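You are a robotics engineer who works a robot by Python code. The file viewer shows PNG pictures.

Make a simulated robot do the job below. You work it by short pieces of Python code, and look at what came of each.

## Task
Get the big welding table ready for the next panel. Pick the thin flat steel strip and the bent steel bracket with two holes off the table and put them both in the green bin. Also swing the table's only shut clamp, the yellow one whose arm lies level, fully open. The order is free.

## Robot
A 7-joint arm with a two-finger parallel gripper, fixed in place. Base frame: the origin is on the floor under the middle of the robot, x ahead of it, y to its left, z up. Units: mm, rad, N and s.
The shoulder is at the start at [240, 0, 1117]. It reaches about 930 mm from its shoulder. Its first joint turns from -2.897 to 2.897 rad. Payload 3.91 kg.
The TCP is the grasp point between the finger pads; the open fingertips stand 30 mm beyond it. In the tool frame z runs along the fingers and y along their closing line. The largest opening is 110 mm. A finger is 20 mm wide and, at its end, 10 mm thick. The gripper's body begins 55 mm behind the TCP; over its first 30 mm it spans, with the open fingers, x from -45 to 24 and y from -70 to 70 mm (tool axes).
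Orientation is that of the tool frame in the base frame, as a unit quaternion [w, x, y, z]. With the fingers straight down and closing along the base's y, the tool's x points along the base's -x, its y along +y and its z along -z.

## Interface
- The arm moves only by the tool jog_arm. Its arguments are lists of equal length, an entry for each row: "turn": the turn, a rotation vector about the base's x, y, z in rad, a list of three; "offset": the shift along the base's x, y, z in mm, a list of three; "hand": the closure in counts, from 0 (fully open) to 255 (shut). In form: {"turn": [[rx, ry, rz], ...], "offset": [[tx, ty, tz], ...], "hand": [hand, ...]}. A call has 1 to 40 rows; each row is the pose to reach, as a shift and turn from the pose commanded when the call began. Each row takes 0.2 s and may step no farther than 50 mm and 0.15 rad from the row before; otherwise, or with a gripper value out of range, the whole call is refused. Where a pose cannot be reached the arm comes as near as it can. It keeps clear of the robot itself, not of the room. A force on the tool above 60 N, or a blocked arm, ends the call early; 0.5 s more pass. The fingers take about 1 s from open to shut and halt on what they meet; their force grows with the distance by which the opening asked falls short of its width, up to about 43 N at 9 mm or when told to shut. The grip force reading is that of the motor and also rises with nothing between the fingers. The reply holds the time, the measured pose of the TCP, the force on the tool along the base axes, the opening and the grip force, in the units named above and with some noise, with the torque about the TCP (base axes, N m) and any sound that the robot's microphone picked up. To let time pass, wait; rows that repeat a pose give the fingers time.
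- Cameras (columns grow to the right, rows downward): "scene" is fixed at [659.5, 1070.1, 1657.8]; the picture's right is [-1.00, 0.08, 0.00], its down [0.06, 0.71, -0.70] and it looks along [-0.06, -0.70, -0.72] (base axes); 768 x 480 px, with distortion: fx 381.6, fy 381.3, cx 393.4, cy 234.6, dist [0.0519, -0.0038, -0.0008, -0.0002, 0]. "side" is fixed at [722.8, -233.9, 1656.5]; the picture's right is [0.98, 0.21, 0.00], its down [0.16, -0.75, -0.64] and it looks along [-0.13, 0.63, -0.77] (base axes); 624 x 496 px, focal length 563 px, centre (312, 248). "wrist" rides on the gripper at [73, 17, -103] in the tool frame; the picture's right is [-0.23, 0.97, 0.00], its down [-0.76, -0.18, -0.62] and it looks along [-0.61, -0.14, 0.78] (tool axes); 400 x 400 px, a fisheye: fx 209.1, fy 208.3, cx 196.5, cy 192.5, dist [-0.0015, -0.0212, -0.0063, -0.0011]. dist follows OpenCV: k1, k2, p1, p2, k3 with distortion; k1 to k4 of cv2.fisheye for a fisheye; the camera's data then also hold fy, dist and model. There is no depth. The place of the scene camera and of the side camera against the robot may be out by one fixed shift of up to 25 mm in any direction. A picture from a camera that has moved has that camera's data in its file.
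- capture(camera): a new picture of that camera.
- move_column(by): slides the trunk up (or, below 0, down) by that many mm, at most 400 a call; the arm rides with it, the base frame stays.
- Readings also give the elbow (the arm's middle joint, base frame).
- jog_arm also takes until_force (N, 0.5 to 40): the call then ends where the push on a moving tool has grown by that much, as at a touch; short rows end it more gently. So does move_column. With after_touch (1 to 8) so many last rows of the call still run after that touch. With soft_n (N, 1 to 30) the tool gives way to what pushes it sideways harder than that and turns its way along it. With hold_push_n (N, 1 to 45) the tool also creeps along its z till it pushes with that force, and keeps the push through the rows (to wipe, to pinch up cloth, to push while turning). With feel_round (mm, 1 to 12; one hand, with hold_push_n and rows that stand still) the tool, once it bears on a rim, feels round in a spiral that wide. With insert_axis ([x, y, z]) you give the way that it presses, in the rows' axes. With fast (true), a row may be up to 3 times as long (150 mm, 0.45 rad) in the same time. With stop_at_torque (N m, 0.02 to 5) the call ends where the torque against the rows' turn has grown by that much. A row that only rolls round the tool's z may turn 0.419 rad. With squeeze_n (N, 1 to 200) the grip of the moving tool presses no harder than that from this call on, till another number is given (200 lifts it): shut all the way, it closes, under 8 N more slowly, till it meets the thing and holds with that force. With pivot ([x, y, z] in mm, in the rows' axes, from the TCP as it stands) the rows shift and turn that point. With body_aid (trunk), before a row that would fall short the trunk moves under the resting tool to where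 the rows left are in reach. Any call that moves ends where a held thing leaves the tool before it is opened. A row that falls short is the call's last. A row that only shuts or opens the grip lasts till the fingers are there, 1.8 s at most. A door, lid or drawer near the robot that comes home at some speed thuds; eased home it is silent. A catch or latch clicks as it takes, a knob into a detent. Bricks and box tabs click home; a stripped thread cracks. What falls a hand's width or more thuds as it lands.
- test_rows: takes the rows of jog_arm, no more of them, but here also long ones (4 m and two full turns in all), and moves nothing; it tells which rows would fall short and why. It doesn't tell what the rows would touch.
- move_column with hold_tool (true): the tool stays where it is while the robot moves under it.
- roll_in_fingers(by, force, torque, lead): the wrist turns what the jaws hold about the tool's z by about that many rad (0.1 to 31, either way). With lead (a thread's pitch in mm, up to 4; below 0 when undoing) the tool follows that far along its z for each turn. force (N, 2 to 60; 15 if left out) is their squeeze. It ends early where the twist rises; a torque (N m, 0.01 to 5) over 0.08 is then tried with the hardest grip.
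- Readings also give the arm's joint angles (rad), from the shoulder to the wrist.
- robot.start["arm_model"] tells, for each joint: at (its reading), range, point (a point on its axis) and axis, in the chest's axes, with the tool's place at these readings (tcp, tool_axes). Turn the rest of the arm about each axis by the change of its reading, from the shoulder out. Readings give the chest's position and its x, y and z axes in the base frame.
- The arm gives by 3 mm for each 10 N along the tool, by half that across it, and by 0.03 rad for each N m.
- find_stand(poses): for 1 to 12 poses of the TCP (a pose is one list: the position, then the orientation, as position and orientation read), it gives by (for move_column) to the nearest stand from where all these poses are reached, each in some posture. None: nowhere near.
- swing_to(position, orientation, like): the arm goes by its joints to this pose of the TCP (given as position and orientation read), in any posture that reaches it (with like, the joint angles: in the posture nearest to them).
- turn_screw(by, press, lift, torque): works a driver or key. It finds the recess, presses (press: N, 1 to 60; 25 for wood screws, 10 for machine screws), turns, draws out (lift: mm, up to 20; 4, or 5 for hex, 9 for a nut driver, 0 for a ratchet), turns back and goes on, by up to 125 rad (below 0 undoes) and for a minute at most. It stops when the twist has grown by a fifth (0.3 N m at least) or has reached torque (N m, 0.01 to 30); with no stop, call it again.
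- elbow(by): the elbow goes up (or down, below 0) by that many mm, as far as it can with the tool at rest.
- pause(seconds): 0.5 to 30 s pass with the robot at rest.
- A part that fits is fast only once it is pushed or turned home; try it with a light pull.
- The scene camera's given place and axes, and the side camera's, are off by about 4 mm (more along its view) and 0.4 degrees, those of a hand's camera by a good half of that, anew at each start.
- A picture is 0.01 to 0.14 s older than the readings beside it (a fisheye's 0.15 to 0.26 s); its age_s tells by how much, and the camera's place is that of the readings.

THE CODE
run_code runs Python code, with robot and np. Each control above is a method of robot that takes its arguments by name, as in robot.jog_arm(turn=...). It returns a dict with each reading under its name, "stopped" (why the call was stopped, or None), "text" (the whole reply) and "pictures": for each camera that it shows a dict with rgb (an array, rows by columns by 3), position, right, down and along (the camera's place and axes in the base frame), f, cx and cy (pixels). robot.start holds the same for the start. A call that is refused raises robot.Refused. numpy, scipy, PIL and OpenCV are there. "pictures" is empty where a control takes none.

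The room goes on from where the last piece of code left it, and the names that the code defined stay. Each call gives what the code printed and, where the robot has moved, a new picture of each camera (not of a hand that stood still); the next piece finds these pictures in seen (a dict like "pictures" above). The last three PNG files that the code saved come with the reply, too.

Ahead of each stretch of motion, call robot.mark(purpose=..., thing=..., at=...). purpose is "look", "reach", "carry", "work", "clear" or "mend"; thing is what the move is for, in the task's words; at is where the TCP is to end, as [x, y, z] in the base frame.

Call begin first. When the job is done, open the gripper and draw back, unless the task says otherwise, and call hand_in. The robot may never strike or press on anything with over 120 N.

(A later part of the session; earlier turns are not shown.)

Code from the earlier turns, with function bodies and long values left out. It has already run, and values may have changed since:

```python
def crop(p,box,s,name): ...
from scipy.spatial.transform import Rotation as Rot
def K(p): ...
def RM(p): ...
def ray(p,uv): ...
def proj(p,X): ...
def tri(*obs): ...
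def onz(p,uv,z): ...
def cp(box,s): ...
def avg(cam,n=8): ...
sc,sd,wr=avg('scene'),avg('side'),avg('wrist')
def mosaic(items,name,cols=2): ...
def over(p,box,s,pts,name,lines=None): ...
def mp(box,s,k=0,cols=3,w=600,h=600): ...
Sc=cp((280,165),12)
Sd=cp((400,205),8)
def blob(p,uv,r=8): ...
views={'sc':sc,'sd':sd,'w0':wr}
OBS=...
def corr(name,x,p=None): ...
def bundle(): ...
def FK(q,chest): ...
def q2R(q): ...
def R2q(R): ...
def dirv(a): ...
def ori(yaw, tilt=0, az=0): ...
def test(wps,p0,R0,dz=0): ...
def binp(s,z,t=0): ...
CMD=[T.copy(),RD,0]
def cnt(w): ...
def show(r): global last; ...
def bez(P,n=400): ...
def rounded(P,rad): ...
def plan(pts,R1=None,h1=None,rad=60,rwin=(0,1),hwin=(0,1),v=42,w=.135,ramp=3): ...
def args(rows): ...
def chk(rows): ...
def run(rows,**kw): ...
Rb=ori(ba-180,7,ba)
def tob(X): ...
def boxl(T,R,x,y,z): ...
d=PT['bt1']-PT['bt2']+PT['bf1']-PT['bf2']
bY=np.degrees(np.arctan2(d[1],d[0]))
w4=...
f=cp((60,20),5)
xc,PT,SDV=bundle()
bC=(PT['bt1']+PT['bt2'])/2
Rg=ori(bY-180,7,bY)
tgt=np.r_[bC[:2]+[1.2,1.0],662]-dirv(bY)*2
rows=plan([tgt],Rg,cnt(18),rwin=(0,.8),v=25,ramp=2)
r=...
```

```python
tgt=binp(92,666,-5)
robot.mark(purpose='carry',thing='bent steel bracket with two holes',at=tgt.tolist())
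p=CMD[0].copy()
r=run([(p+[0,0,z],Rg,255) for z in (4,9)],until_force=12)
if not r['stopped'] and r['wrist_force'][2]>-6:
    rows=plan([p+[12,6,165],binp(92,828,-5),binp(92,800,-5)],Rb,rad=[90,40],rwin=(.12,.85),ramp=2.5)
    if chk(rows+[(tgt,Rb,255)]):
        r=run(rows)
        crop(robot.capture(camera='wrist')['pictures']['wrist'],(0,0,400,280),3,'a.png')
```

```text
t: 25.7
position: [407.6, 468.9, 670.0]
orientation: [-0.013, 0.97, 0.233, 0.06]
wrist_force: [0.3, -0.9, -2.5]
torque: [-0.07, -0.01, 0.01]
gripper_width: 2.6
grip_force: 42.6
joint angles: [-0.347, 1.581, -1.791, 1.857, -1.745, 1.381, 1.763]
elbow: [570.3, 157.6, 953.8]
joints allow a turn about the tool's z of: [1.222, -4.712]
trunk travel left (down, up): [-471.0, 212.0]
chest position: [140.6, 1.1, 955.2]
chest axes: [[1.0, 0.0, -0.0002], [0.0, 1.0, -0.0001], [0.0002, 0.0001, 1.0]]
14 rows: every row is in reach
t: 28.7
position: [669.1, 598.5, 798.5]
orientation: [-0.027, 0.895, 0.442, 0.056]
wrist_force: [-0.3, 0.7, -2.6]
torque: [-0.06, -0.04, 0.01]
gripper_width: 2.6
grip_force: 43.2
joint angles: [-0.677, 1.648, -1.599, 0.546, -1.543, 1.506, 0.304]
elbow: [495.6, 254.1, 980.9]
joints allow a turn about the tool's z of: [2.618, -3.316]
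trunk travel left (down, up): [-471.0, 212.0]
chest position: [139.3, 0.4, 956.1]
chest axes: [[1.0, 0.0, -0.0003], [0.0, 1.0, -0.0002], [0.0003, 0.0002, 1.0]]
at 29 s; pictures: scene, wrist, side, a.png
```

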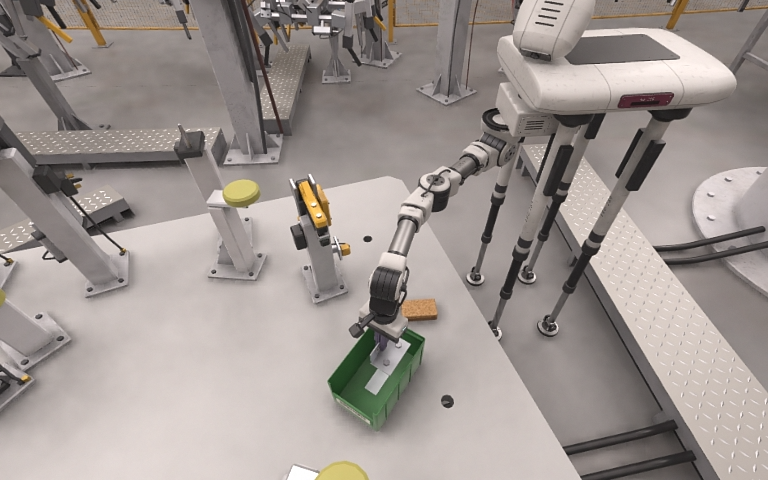

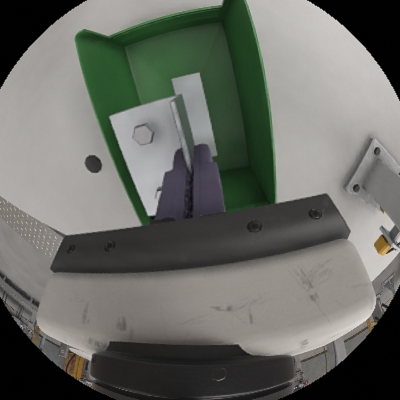

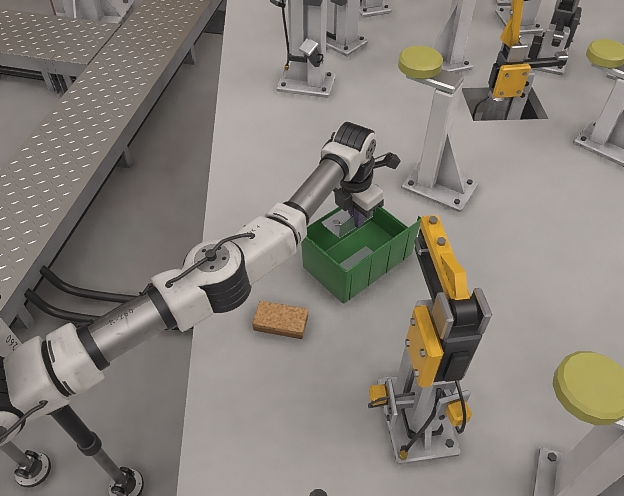

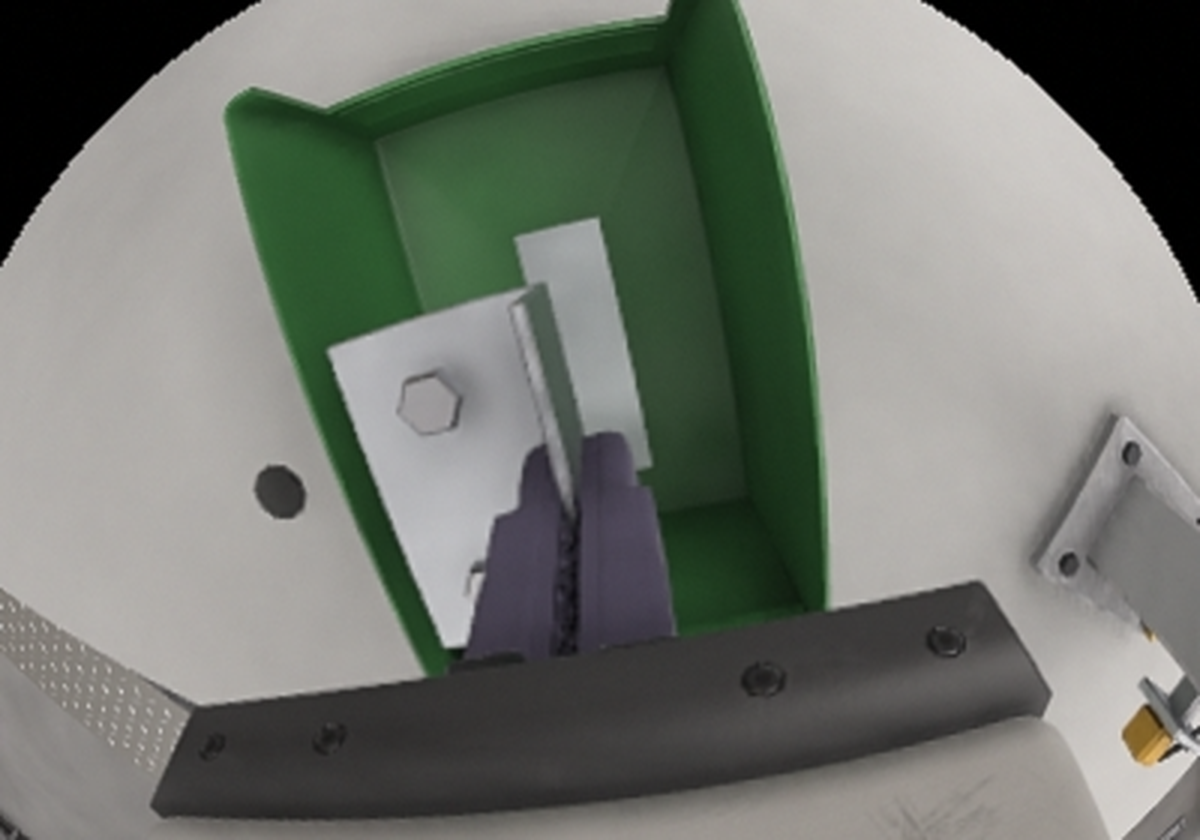

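```python
r=run(plan([binp(92,673,-5)],v=35,ramp=2.5))
if not r['stopped']:
    r=run([(binp(92,z,-5),Rb,255) for z in np.arange(671,660,-1.8)],until_force=3)
    if r['stopped'] and r['position'][2]<671:
        CMD[:]=[binp(92,r['position'][2],-5),Rb,255]
        robot.mark(purpose='clear',thing='bent steel bracket with two holes',at=CMD[0].tolist())
        r=run([(CMD[0].copy(),Rb,cnt(24))])
crop(robot.capture(camera='wrist')['pictures']['wrist'],(0,0,400,280),3,'a.png')
```

```text
t: 30.4
position: [667.4, 598.5, 672.6]
orientation: [-0.027, 0.895, 0.442, 0.056]
wrist_force: [-0.3, 1.0, -2.7]
torque: [-0.01, -0.03, -0.04]
gripper_width: 2.6
grip_force: 43.1
joint angles: [-0.696, 1.477, -1.648, 0.51, -1.587, 1.335, 0.297]
elbow: [489.8, 256.1, 917.7]
joints allow a turn about the tool's z of: [2.618, -3.316]
trunk travel left (down, up): [-471.0, 212.0]
chest position: [139.2, 0.4, 956.2]
chest axes: [[1.0, 0.0, -0.0002], [0.0, 1.0, -0.0002], [0.0002, 0.0002, 1.0]]
t: 31.8
position: [667.5, 598.0, 668.3]
orientation: [-0.027, 0.895, 0.442, 0.056]
wrist_force: [0.1, 0.4, -2.1]
torque: [0.0, -0.03, 0.01]
gripper_width: 2.6
grip_force: 43.1
joint angles: [-0.702, 1.47, -1.648, 0.497, -1.588, 1.328, 0.291]
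elbow: [493.7, 258.8, 916.1]
joints allow a turn about the tool's z of: [2.618, -3.316]
trunk travel left (down, up): [-470.0, 212.0]
chest position: [139.2, 0.4, 956.1]
chest axes: [[1.0, 0.0, -0.0001], [0.0, 1.0, -0.0001], [0.0001, 0.0001, 1.0]]
stopped in row 4: the force on the tool changed by as much as was asked; the commanded pose now lies on the row's line, as far along as the tool got
t: 32.5
position: [667.4, 598.2, 668.4]
orientation: [-0.027, 0.895, 0.442, 0.056]
wrist_force: [-0.5, 0.5, 0.8]
mean force: [0.25, -0.11, -0.63]
torque: [0.0, -0.02, 0.03]
gripper_width: 24.8
grip_force: 0.0
joint angles: [-0.703, 1.47, -1.648, 0.494, -1.587, 1.328, 0.29]
elbow: [493.7, 258.8, 916.1]
joints allow a turn about the tool's z of: [2.618, -3.316]
trunk travel left (down, up): [-470.0, 212.0]
chest position: [139.1, 0.3, 956.2]
chest axes: [[1.0, 0.0, 0.0], [0.0, 1.0, 0.0], [0.0, 0.0, 1.0]]
at 33 s; pictures: scene, wrist, side, a.png
```

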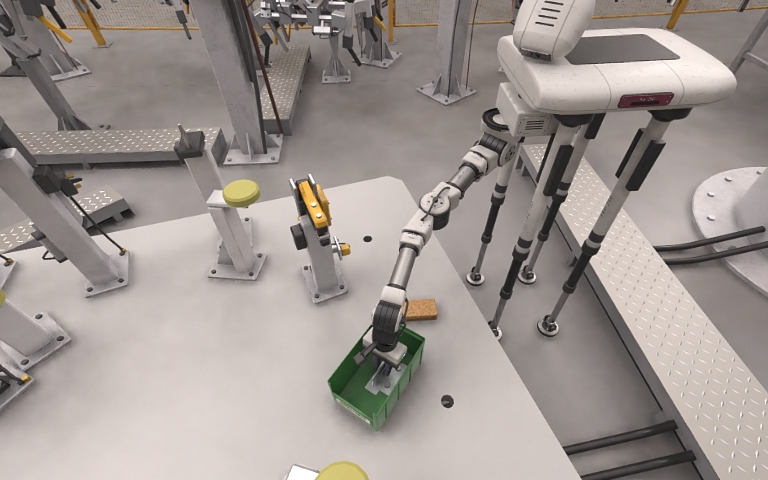

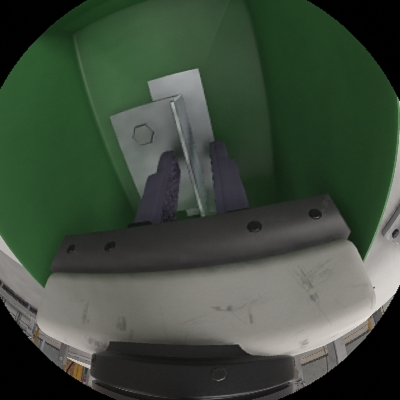

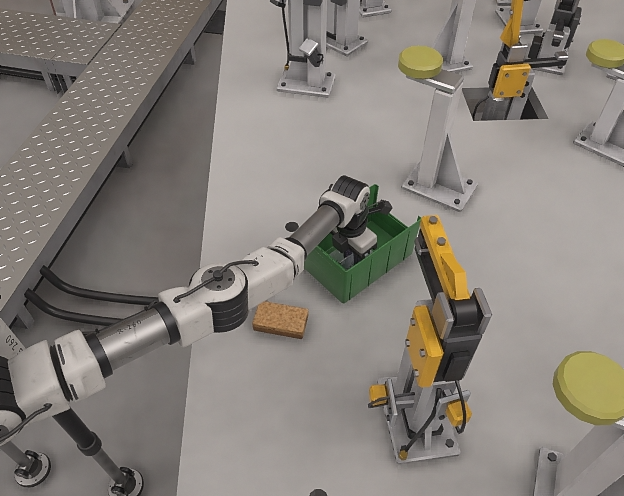

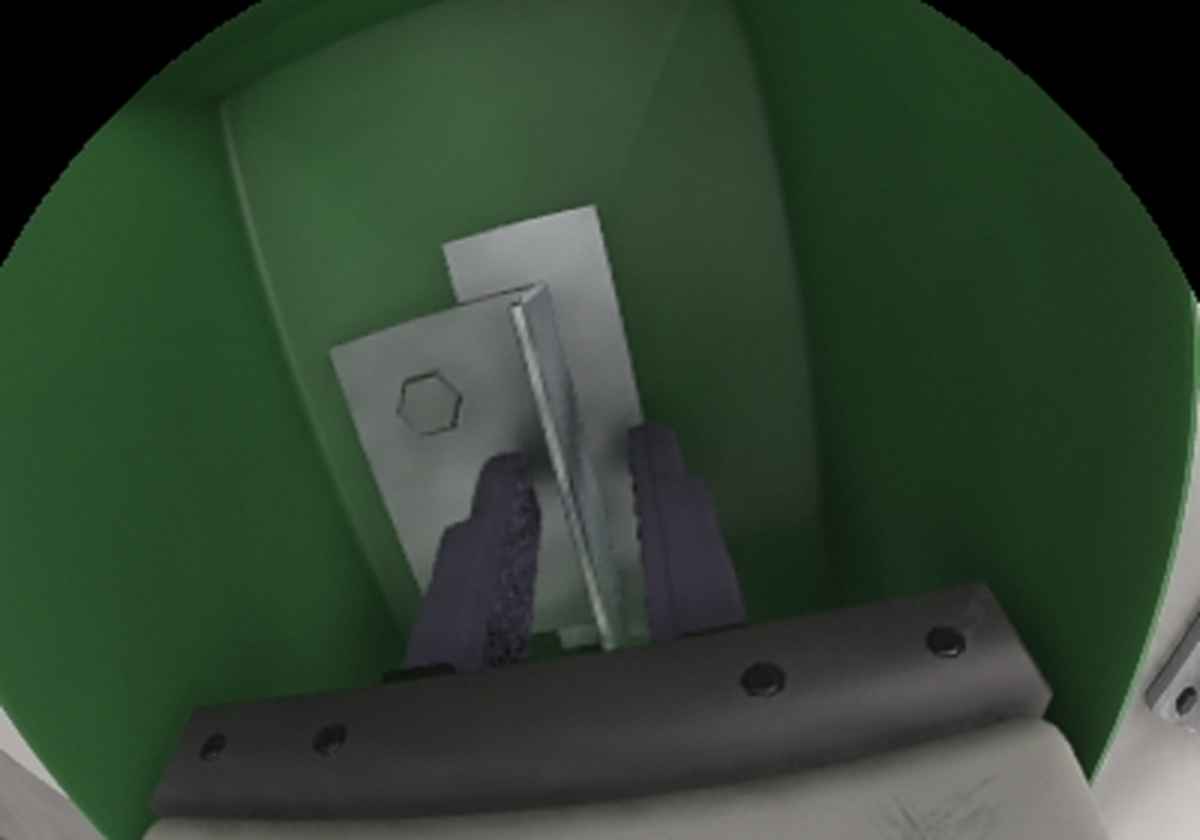

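```python
SC,SD=corr('sc',xc),corr('sd',xc)
H=np.mean([PT[k] for k in('chA1','chA2','chB1','chB2')],0)
d=(PT['bolt1']+PT['bolt2'])/2-H; ca=np.degrees(np.arctan2(d[1],d[0])); print(H,ca)
d=PT['cb2']-PT['cb3']; print(np.degrees(np.arctan2(d[1],d[0])));d=PT['cb2']-PT['cb1']; print(np.degrees(np.arctan2(d[1],d[0])))
cu,cx=dirv(ca),dirv(ca-90)
def cl(u,a,z): return np.r_[(H+cu*u+cx*a)[:2],z]
def toc(X): d=np.array(X)-H; return np.array([d@cu,d@cx,X[2]])
def ona(p,uv,a):
    o,d=ray(p,uv); return toc(o+d*(a-(o-H)@cx)/(d@cx))
for k in('bolt1','bolt2','chA1','chA2','chB1','chB2'): print(k,toc(PT[k]))
for n,(a,b) in dict(tipA=(Sc(435,700),Sd(300,77)),tipB=(Sc(555,665),Sd(185,88)),gusA=(Sc(258,208),Sd(525,533)),gusB=(Sc(328,188),Sd(440,543))).items():
    X,e=tri((SC,a),(SD,b)); print(n,toc(X),e)
def cbox(u,a,z):
    L=[[cl(x,y,c) for x,y in((u[0],a[0]),(u[0],a[1]),(u[1],a[1]),(u[1],a[0]),(u[0],a[0]))] for c in z]
    return L+[[L[0][i],L[1][i]] for i in range(4)]
def circ(u,z,r,a): return [cl(u+r*np.cos(t),a,z+r*np.sin(t)) for t in np.linspace(0,2*np.pi,40)]
L=cbox((0,165),(-13,13),(1012,1034))+[circ(0,1012,20,-13),circ(0,1012,20,13)]
over(SD,(400,205,505,360),8,[],'a.png',L); over(SC,(280,165,360,260),12,[],'b.png',L)
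g=dict(sd);g['rgb']=(255*(sd['rgb']/255.)**.55).astype(np.uint8)
mosaic([(g,(400,205,505,360),7),(g,(480,0,580,105),9)],'c.png',2)
```

```text
[ 856.8  239.1 1035.3] 109.88888355692006
109.9730261337806
20.1714603937685
bolt1 [ 153.     0.  1038.9]
bolt2 [ 109.9   -0.  1039.2]
chA1 [ -22.4   25.9 1035.3]
chA2 [  22.4   26.1 1035.1]
chB1 [ -22.4  -26.3 1035.2]
chB2 [  22.5  -25.7 1035.5]
tipA [ 169.6   12.8 1030.3] [0.1 0.1]
tipB [ 169.7  -11.2 1030.6] [1.1 1.1]
gusA [  36.1    8.  1058.8] [0.4 0.4]
gusB [  35.8   -7.3 1059.1] [0.6 0.6]
at 33 s; pictures: a.png, b.png, c.png
```

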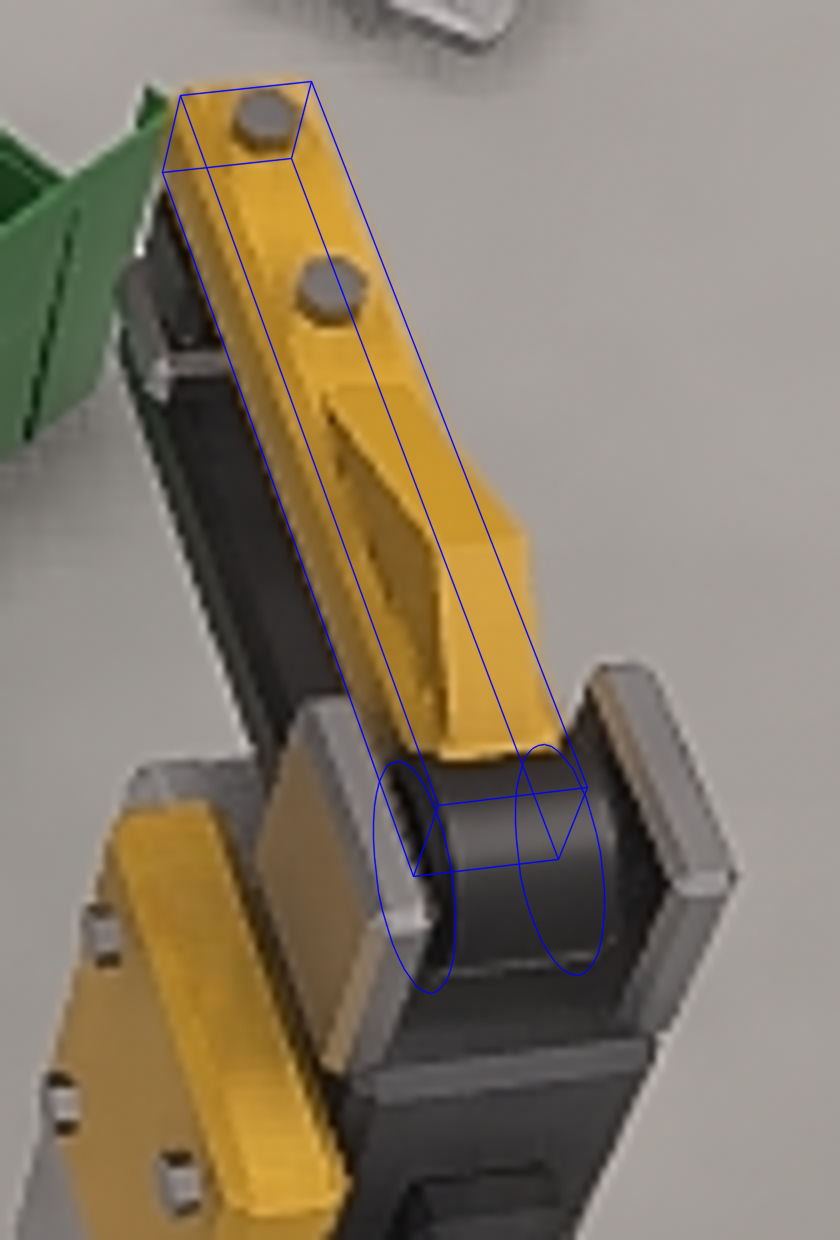

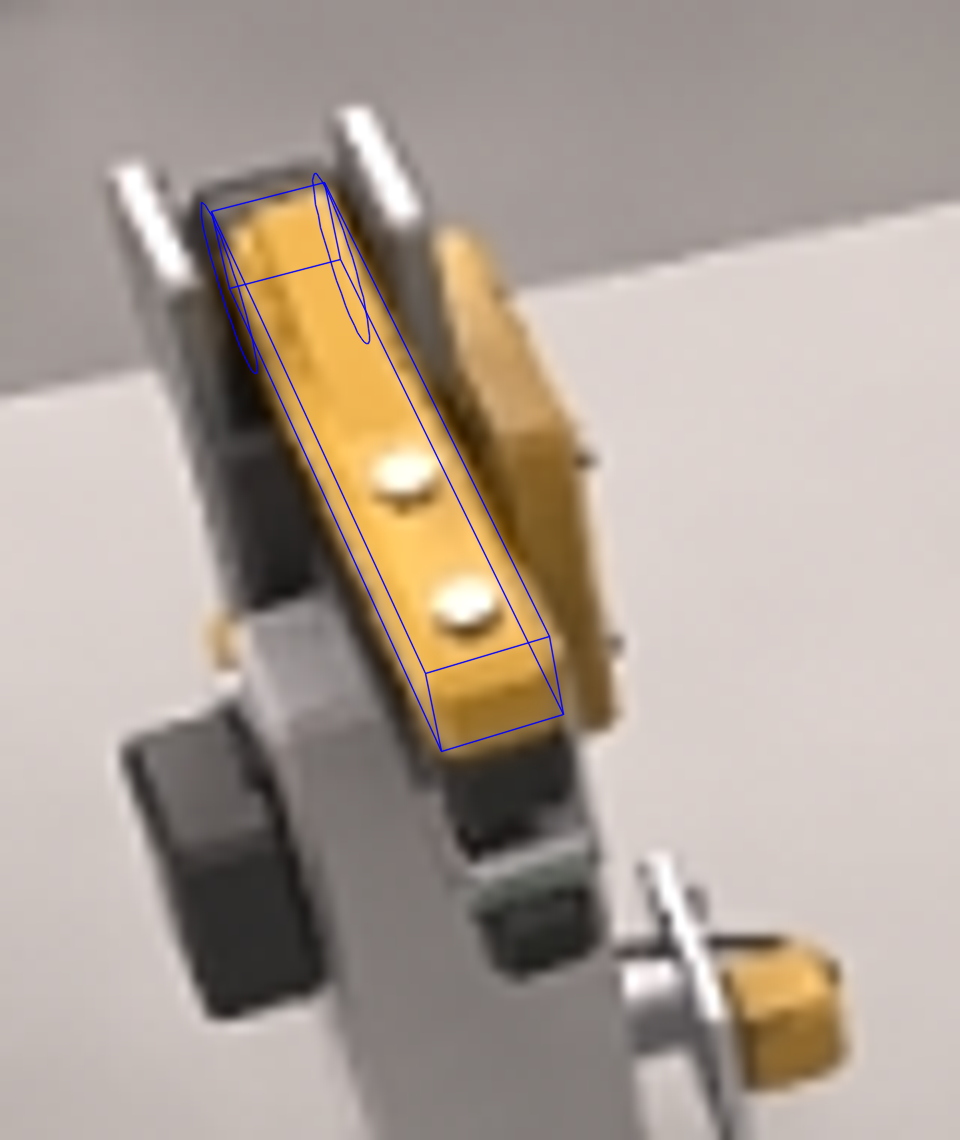

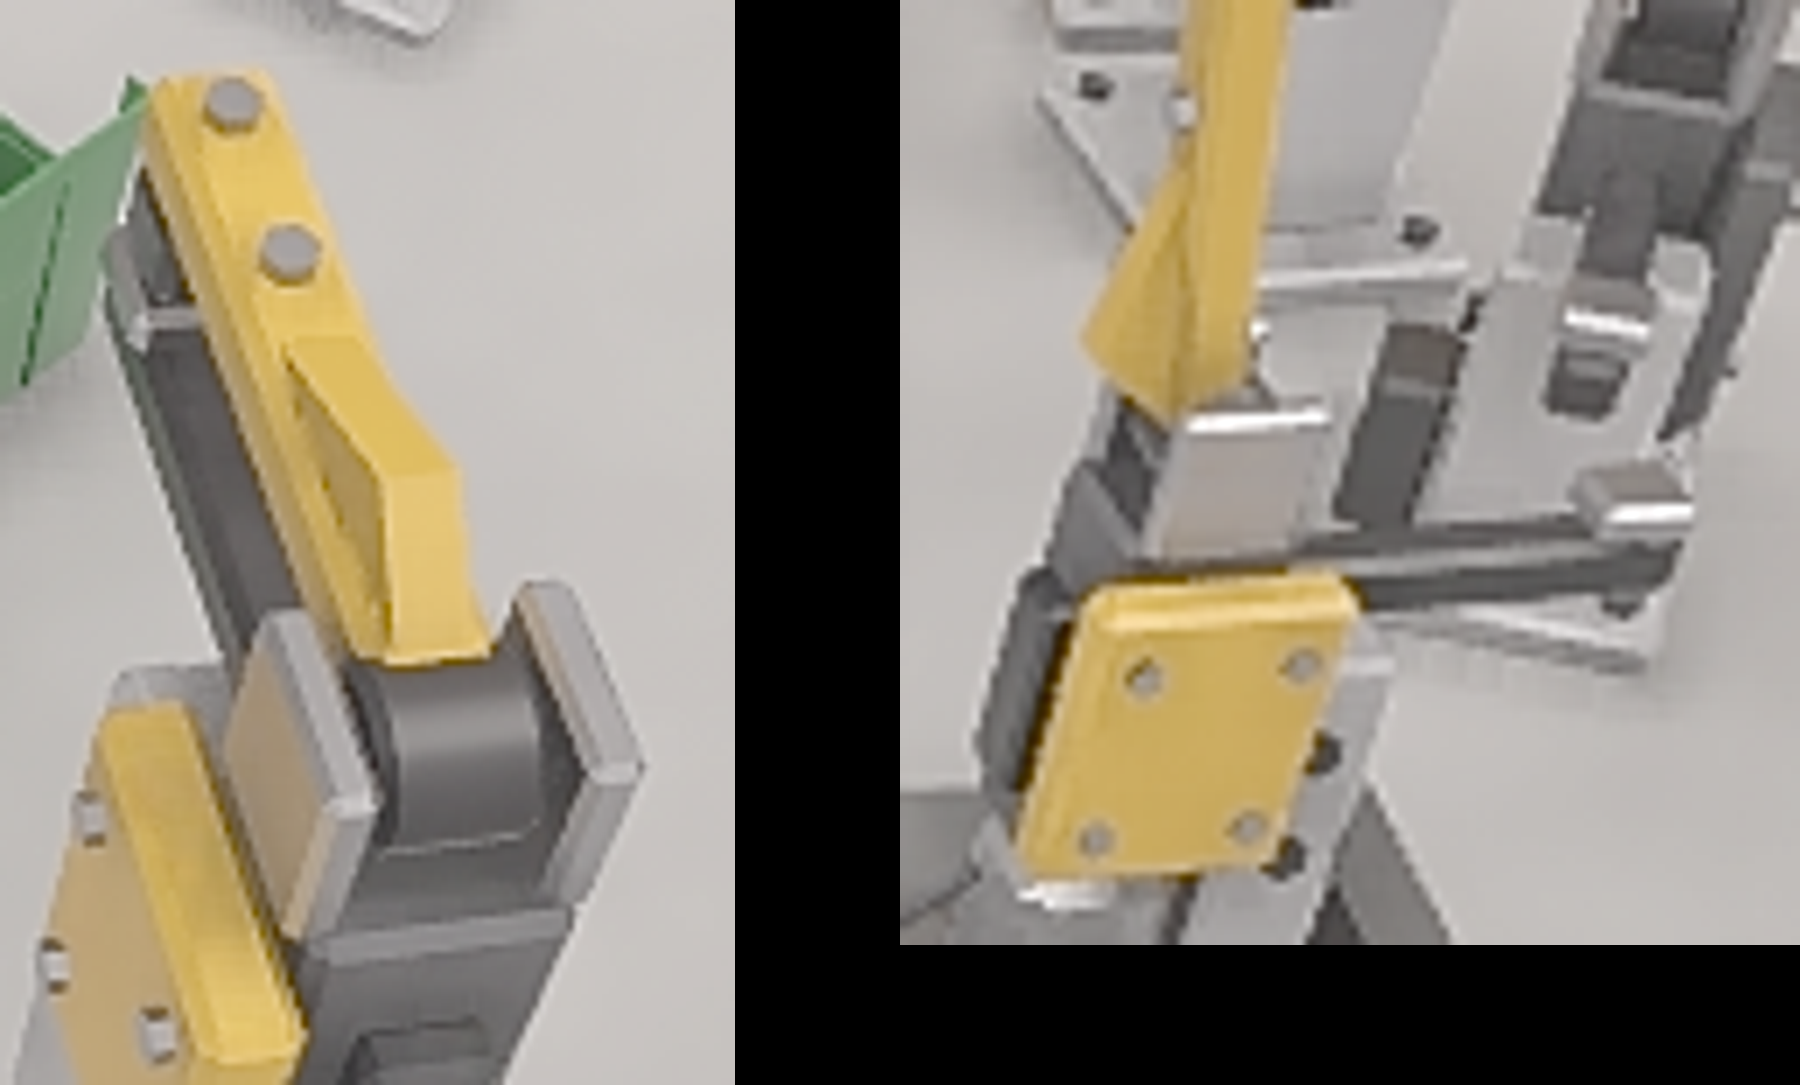

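```python
def onu(p,uv,u):
    o,d=ray(p,uv); return toc(o+d*(u-(o-H)@cu)/(d@cu))
for n,uv in dict(armbot=(500,748),padbot=(520,840),anvtop=(530,860),anvbot=(535,895),barbot=(555,968)).items(): print(n,onu(SC,Sc(*uv),170))
for n,uv,a in [('drumbackL',(432,977),-15),('drumbackR',(608,952),15),('drumback',(520,965),0),('yel end',(490,757),0),('bodytop',(500,1062),0),('drum hi',(530,850),0)]: print(n,ona(SD,Sd(*uv),a))
HZ=1016.
def swing(p,R,deg,h=None):
    h=cl(0,0,HZ) if h is None else h; Q=Rot.from_rotvec(cx*np.radians(deg)); return h+Q.apply(p-h),Q*R
for psi in (15,25):
    Rc=ori(ca-180,psi,ca+180); G=cl(142,0,1022)-Rc.apply([0,0,12])
    for up in (150,200):
        wps=[(CMD[0]+[0,0,up+5],Rb),(cl(300,-40,1100),ori(ca-200,psi/2,ca+180)),(G-Rc.apply([0,0,70]),Rc),(G,Rc)]+[swing(G,Rc,a) for a in range(10,131,10)]
        print(psi,up,toc(swing(G,Rc,90)[0]),test(wps,CMD[0],CMD[1],-up)['text'])
```

```text
armbot [ 170.     1.8 1012.6]
padbot [170.    1.3 985.4]
anvtop [170.    0.1 978.8]
anvbot [170.    0.4 968.3]
barbot [170.   -0.9 944.8]
drumbackL [ -18.9  -15.  1009.9]
drumbackR [ -20.   15. 1013.]
drumback [ -19.5    0.  1011.4]
yel end [  10.2   -0.  1030.8]
bodytop [-24.4  -0.  987.8]
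drum hi [ -10.2   -0.  1032.8]
15 150 [ -17.6   -0.  1161.1] would fall short: row 2, 3 (row 2: the arm is stretched; short by 37.0 mm and 0.087 rad; another posture of the arm reaches the last pose; with body_aid the robot looks for a place from which the rows are in reach)
15 200 [ -17.6   -0.  1161.1] every row is in reach
25 150 [ -16.9    0.  1163.1] would fall short: row 2, 3 (row 2: the arm is stretched; short by 83.0 mm and 0.209 rad; another posture of the arm reaches the last pose; with body_aid the robot looks for a place from which the rows are in reach)
25 200 [ -16.9    0.  1163.1] would fall short: row 2, 3 (row 2: the arm is stretched; short by 25.0 mm and 0.07 rad; the last pose is in reach with the trunk moved by -50.0 mm; with body_aid the robot looks for a place from which the rows are in reach)
at 33 s; pictures: scene, wrist, side
```

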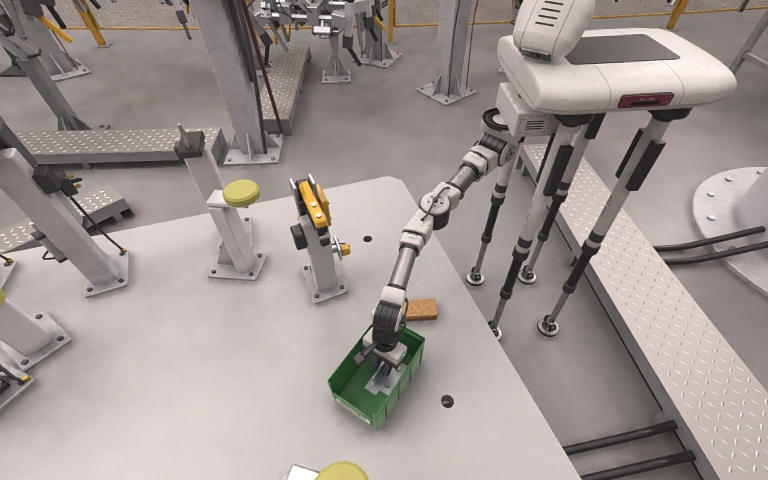

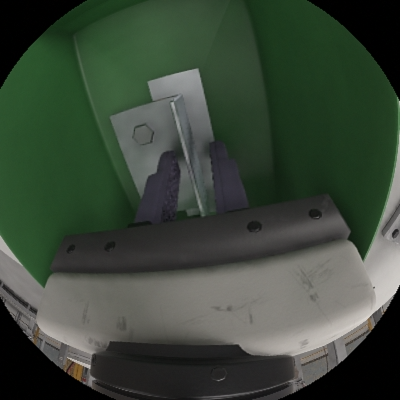

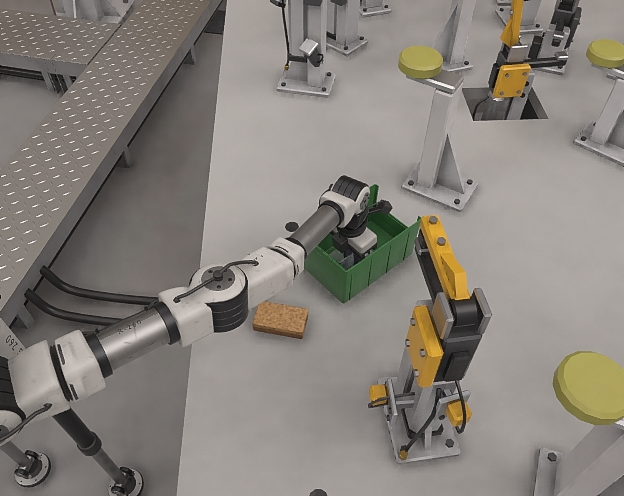

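```python
robot.mark(purpose='clear',thing='bent steel bracket with two holes',at=(CMD[0]+[0,0,205]).tolist())
r=robot.move_column(by=205); show(r); CMD[0]=CMD[0]+[0,0,205]
Rc=ori(ca-180,15,ca+180); G=cl(142,0,1022)-Rc.apply([0,0,14]); pre=G-Rc.apply([0,0,52])
rows=plan([cl(235,-60,1120),cl(168,0,1120),pre],Rc,cnt(56),rad=[110,25],rwin=(.1,.9),hwin=(.1,.8))
for p,R,h in rows: print(toc(p+R.apply([0,0,30])),np.linalg.norm(p-R.apply([0,0,205])-[240,0,1161]).round())
ok=chk(rows+[(G,Rc,0)]+[(*swing(G,Rc,a),0) for a in range(10,131,10)])
```

```text
t: 35.9
position: [667.2, 598.2, 872.5]
orientation: [-0.027, 0.895, 0.442, 0.055]
wrist_force: [0.7, 0.1, -0.9]
torque: [-0.02, -0.03, -0.04]
gripper_width: 24.8
grip_force: 0.1
joint angles: [-0.7, 1.471, -1.653, 0.503, -1.583, 1.328, 0.293]
elbow: [490.5, 256.6, 1121.8]
trunk travel left (down, up): [-675.0, 7.0]
chest position: [138.7, -0.3, 1158.5]
chest axes: [[1.0, 0.0, -0.0002], [0.0, 1.0, -0.0001], [0.0002, 0.0001, 1.0]]
[398.5 -51.6 851. ] 712.0
[386.3 -52.  869.1] 703.0
[366.6 -53.  897.7] 694.0
[344.2 -54.4 929.6] 689.0
[323.5 -55.7 958.6] 687.0
[304.7 -56.9 984.8] 686.0
[ 286.6  -57.8 1009.7] 687.0
[ 267.6  -57.4 1034.1] 688.0
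[ 246.2  -54.5 1058.3] 690.0
[ 219.7  -46.1 1081.3] 695.0
[ 188.7  -25.1 1090.9] 706.0
[ 162.8   -3.8 1084.4] 715.0
[ 153.6   -0.  1065.5] 712.0
[ 151.3   -0.  1056.8] 710.0
28 rows: would fall short: row 28 (row 28: the arm is stretched; short by 8.0 mm and 0.052 rad; the last pose is in reach with the trunk moved by -50.0 mm; with body_aid the robot looks for a place from which the rows are in reach)
at 36 s; pictures: scene, wrist, side
```

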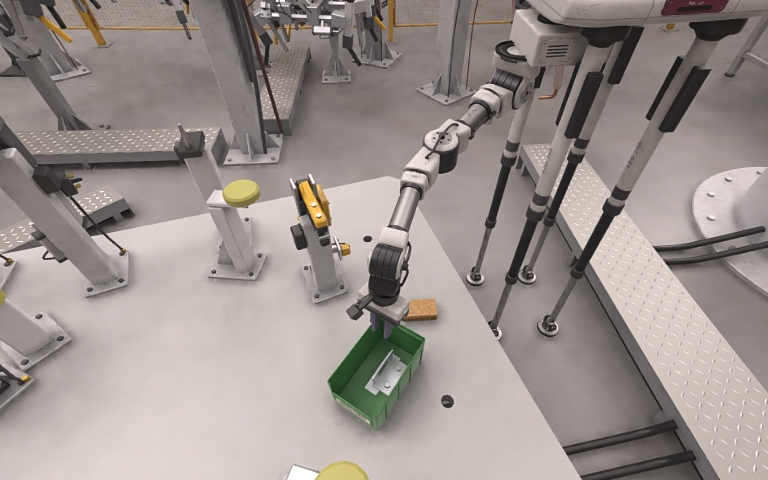

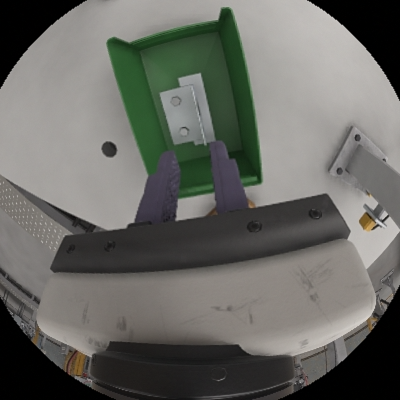

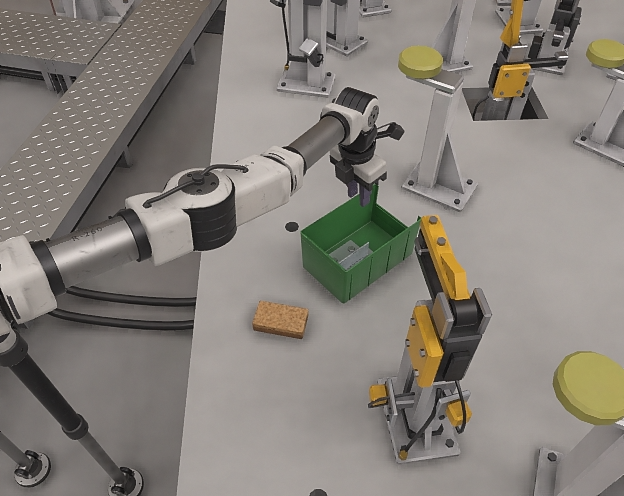

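```python
rows=plan([cl(235,-45,1108),cl(168,0,1108),pre],Rc,cnt(54),rad=[110,25],rwin=(.1,.9),hwin=(.1,.8))
if chk(rows+[(G,Rc,0)]+[(*swing(G,Rc,a),0) for a in range(10,121,10)]):
    robot.mark(purpose='reach',thing='yellow clamp arm',at=G.tolist())
    r=run(rows)
    w5=avg('wrist',3)
    over(corr('w5',xc,w5),(80,40,320,250),5,[PT['bolt1'],PT['bolt2']],'a.png',cbox((0,170),(-13,13),(1012,1033)))
    over(corr('sd',xc,avg('side',3)),(370,100,510,330),5,[],'b.png',cbox((0,170),(-13,13),(1012,1033)))
```

```text
26 rows: every row is in reach
t: 38.9
position: [800.8, 386.6, 1085.6]
orientation: [0.108, 0.569, 0.812, -0.074]
wrist_force: [0.1, -0.8, -0.5]
torque: [0.01, 0.01, -0.01]
gripper_width: 53.8
grip_force: 0.1
joint angles: [-0.37, 1.796, -1.695, 0.616, -1.559, 1.834, -0.976]
elbow: [558.2, 158.8, 1236.9]
joints allow a turn about the tool's z of: [3.84, -1.92]
trunk travel left (down, up): [-675.0, 7.0]
chest position: [138.6, -0.3, 1158.5]
chest axes: [[1.0, 0.0, -0.0001], [0.0, 1.0, 0.0], [0.0001, 0.0, 1.0]]
at 39 s; pictures: scene, wrist, side, a.png, b.png
```

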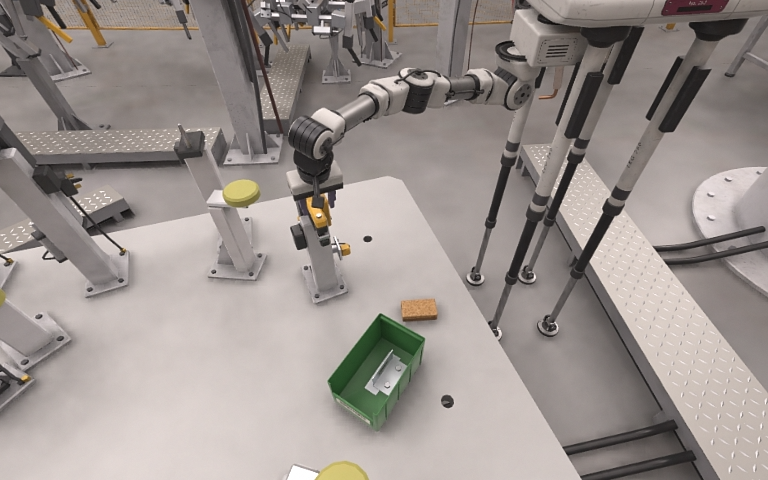

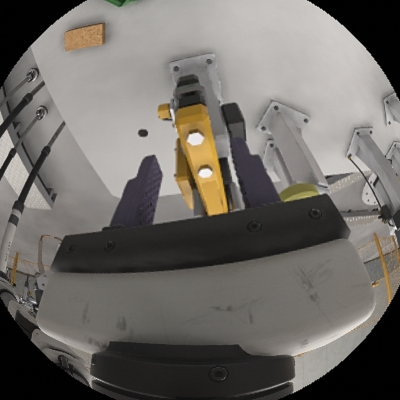

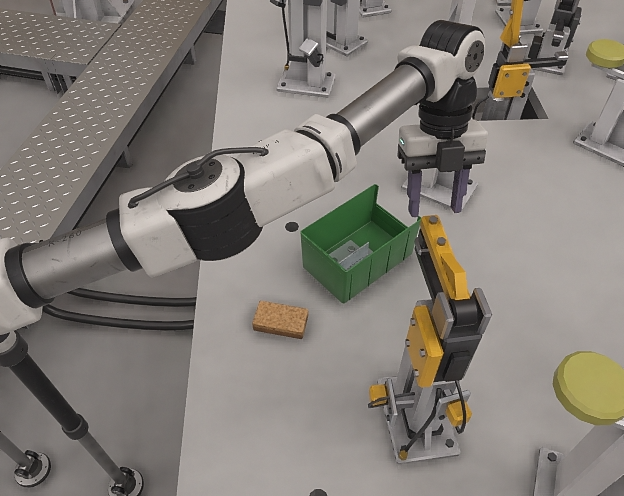

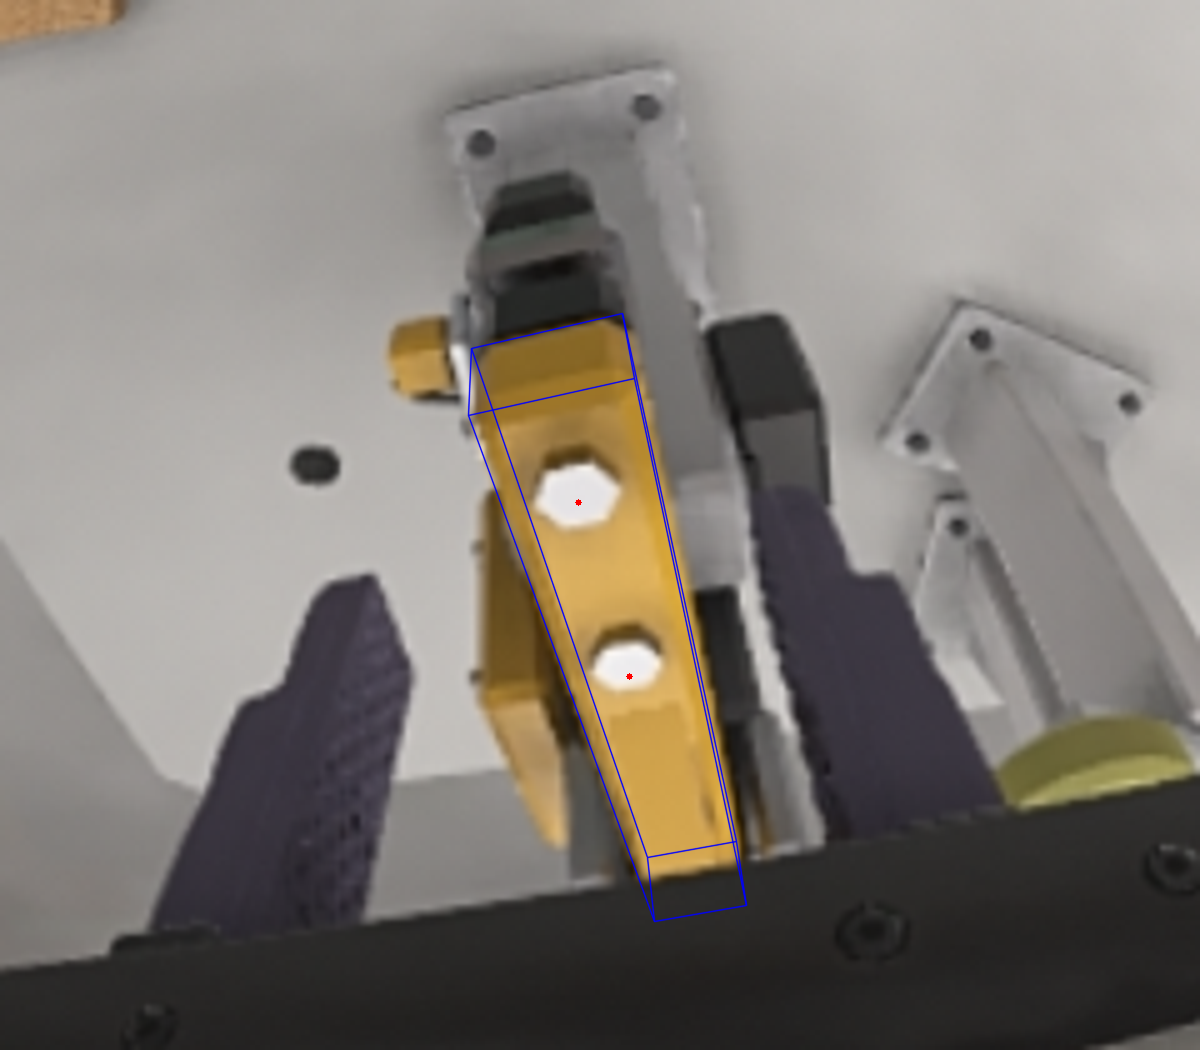

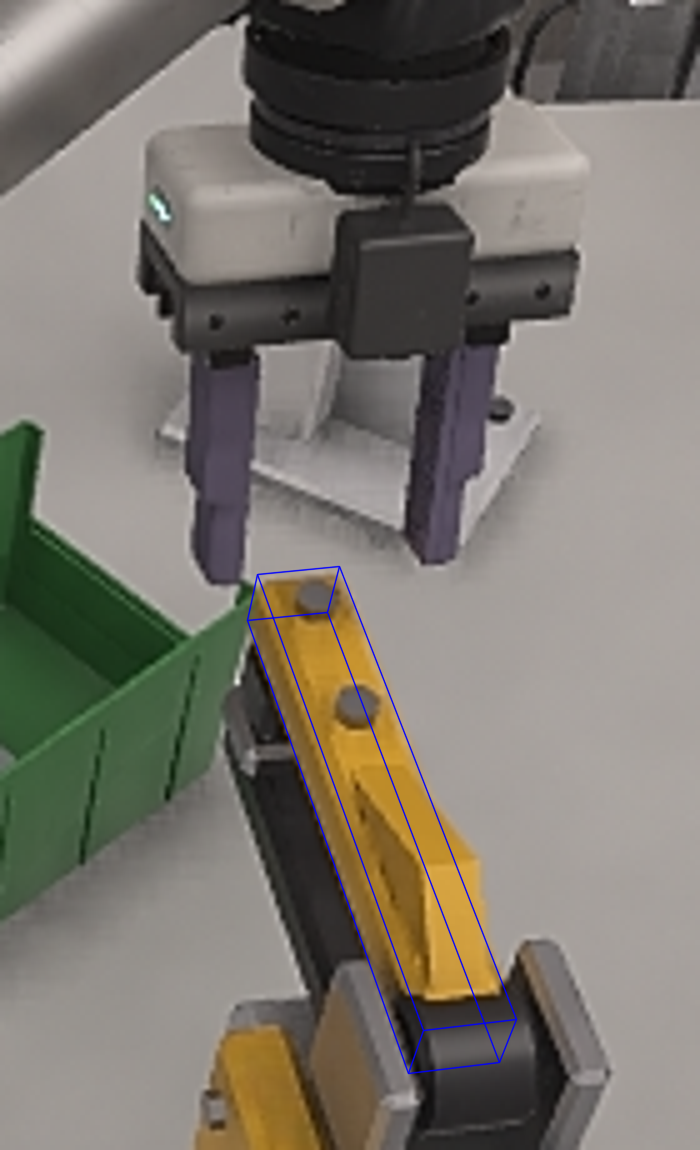

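```python
f=cp((80,40),5); views['w5']=w5
OBS['bolt1']['w5']=f(577,494);OBS['bolt2']['w5']=f(627,665);OBS['cb1']['w5']=f(481,143);OBS['cb2']['w5']=f(646,107);OBS['h2']['w5']=f(315,465)
xc,PT,SDV=bundle()
Hold=H.copy(); H=np.mean([PT[k] for k in('chA1','chA2','chB1','chB2')],0); print(H-Hold,toc(PT['bolt1']),toc(PT['bolt2']))
SC,SD=corr('sc',xc),corr('sd',xc)
dz=PT['bolt1'][2]-1039; HZ=1017+dz
err=np.array(last['position'])-CMD[0]; print('err',err)
G=cl(142,toc(PT['bolt1'])[1],1022+dz)-Rc.apply([0,0,13])
robot.mark(purpose='reach',thing='yellow clamp arm',at=G.tolist())
r=run(plan([G-err*.7],Rc,cnt(44),v=25,ramp=2))
if not r['stopped'] and np.linalg.norm(r['wrist_force'])<4:
    r=run([(CMD[0].copy(),Rc,255)],squeeze_n=200)
print(toc(r['position']))
w6=avg('wrist',3); crop(w6,(80,40,320,250),4,'a.png')
```

```text
x [18.4, 11.25, 9.86, -0.95, -0.08, -4.05, -0.08, -0.01, -0.02, -0.26, 0.5, 0.75, 0.26, -0.3, 0.08, 0.73, 1.83, -2.19, 0.1, -0.13, -0.03, 619.91] sd z 0.46937211090011677 rms 0.5992947105412415
[-0.1  0.7 -0.6] [ 153.2    0.  1038.2] [ 110.5    0.  1038.1]
err [-1.8 -2.1 -0.2]
t: 40.1
position: [806.0, 378.3, 1033.7]
orientation: [0.108, 0.569, 0.812, -0.074]
wrist_force: [-0.2, -0.1, 0.6]
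torque: [0.03, -0.01, 0.01]
gripper_width: 45.7
grip_force: 0.2
joint angles: [-0.307, 1.733, -1.709, 0.716, -1.571, 1.763, -0.925]
elbow: [565.9, 143.9, 1210.6]
joints allow a turn about the tool's z of: [3.84, -1.92]
trunk travel left (down, up): [-675.0, 7.0]
chest position: [138.5, -0.3, 1158.5]
chest axes: [[1.0, 0.0, 0.0], [0.0, 1.0, 0.0], [0.0, 0.0, 1.0]]
t: 41.3
position: [805.7, 377.9, 1033.8]
orientation: [0.107, 0.569, 0.812, -0.075]
wrist_force: [-0.2, -0.6, -0.1]
mean force: [-0.06, -0.01, 0.06]
torque: [0.0, 0.02, 0.01]
gripper_width: 27.9
grip_force: 43.5
joint angles: [-0.305, 1.733, -1.709, 0.719, -1.569, 1.765, -0.925]
elbow: [565.9, 143.9, 1210.6]
joints allow a turn about the tool's z of: [3.84, -1.92]
trunk travel left (down, up): [-675.0, 7.0]
chest position: [138.5, -0.3, 1158.5]
chest axes: [[1.0, 0.0, 0.0], [0.0, 1.0, 0.0], [0.0, 0.0, 1.0]]
[ 147.2   -0.9 1033.8]
at 41 s; pictures: scene, wrist, side, a.png
```

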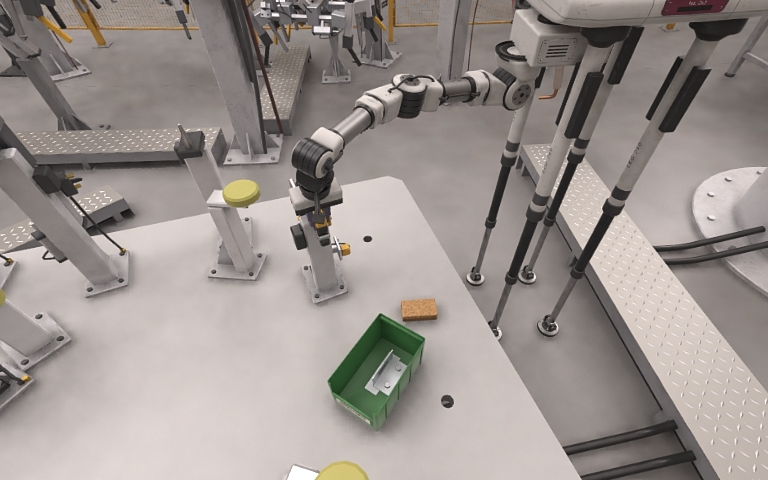

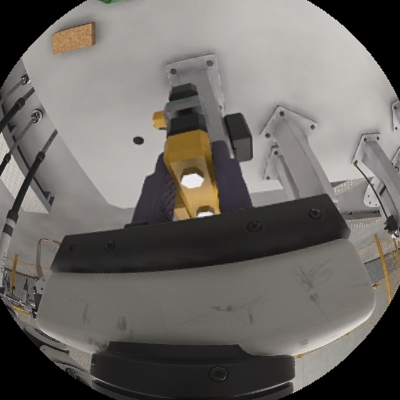

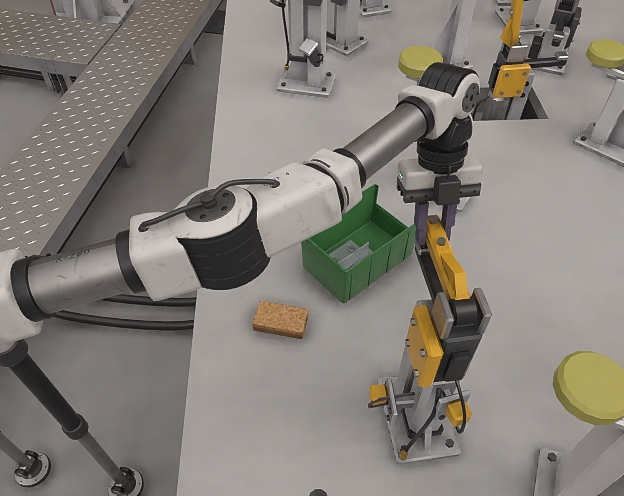

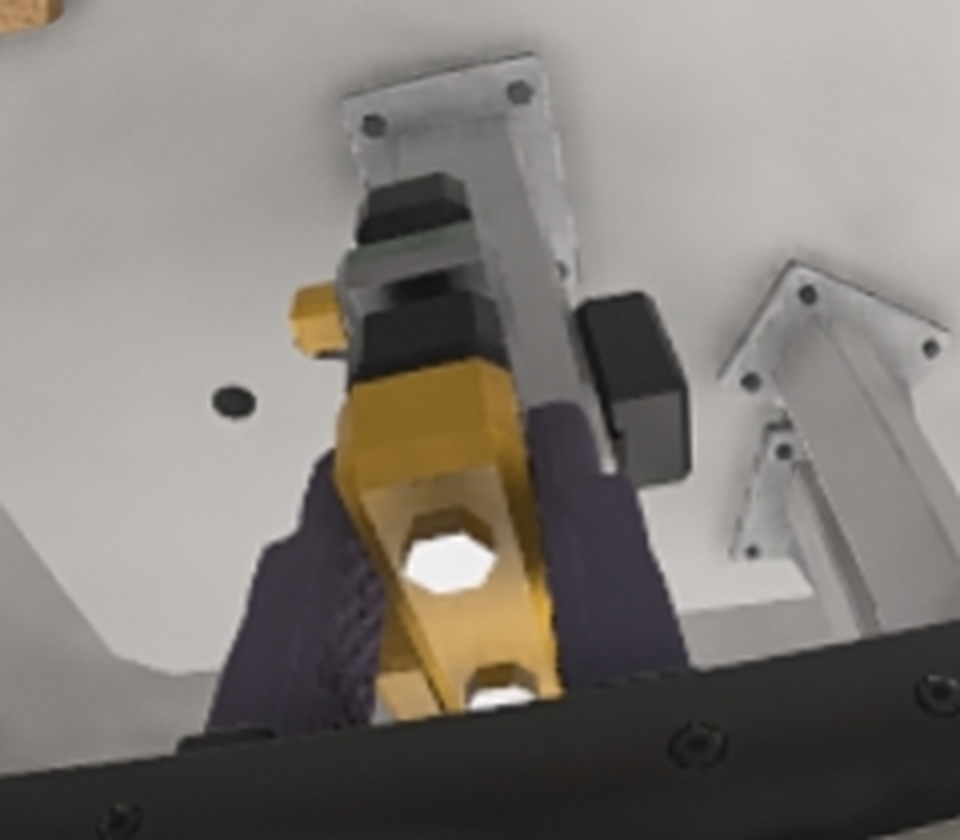

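```python
G0,R0c=CMD[0].copy(),CMD[1]
def rep(r):
    F=np.array(r.get('mean force') or r['wrist_force']); R=q2R(r['orientation']); ang=np.degrees((R*R0c.inv()).as_rotvec()@cx)
    rad=cu*np.cos(np.radians(ang))+np.array([0,0,1])*np.sin(np.radians(ang)); tan=np.cross(cx,rad)
    c=toc(r['position']); print('hand angle %.1f'%ang,'tcp',c,'r %.1f'%np.hypot(c[0],c[2]-HZ),'F rad/tan/ax',np.array([F@rad,F@tan,F@cx]),'torque ax %.2f'%(np.array(r['torque'])@cx))
robot.mark(purpose='work',thing='yellow clamp arm',at=swing(G0,R0c,95)[0].tolist())
r=run([(*swing(G0,R0c,a),255) for a in (1.5,3.5,6,9,13,18,24,30,36,40)]); rep(r)
w7=avg('wrist',3); mosaic([(w6,(130,100,270,240),5),(w7,(130,100,270,240),5)],'a.png')
```

```text
t: 43.7
position: [817.1, 350.2, 1106.2]
orientation: [-0.114, 0.57, 0.81, 0.08]
wrist_force: [-0.2, 0.3, 0.0]
torque: [-0.02, 0.01, 0.02]
gripper_width: 0.1
grip_force: 33.0
joint angles: [-0.019, 1.73, -1.407, 0.876, -1.314, 1.646, -0.969]
elbow: [593.5, 39.6, 1220.6]
joints allow a turn about the tool's z of: [4.014, -1.92]
trunk travel left (down, up): [-674.0, 8.0]
chest position: [138.9, -0.3, 1158.5]
chest axes: [[1.0, 0.0, -0.0005], [0.0, 1.0, -0.0001], [0.0005, 0.0001, 1.0]]
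stopped in row 9: the held thing left the tool; the commanded pose is now the measured one
hand angle 31.0 tcp [ 117.3    0.4 1106.2] r 147.8 F rad/tan/ax [ 0.3 -0.2 -0.1] torque ax -0.02
at 44 s; pictures: scene, wrist, side, a.png
```

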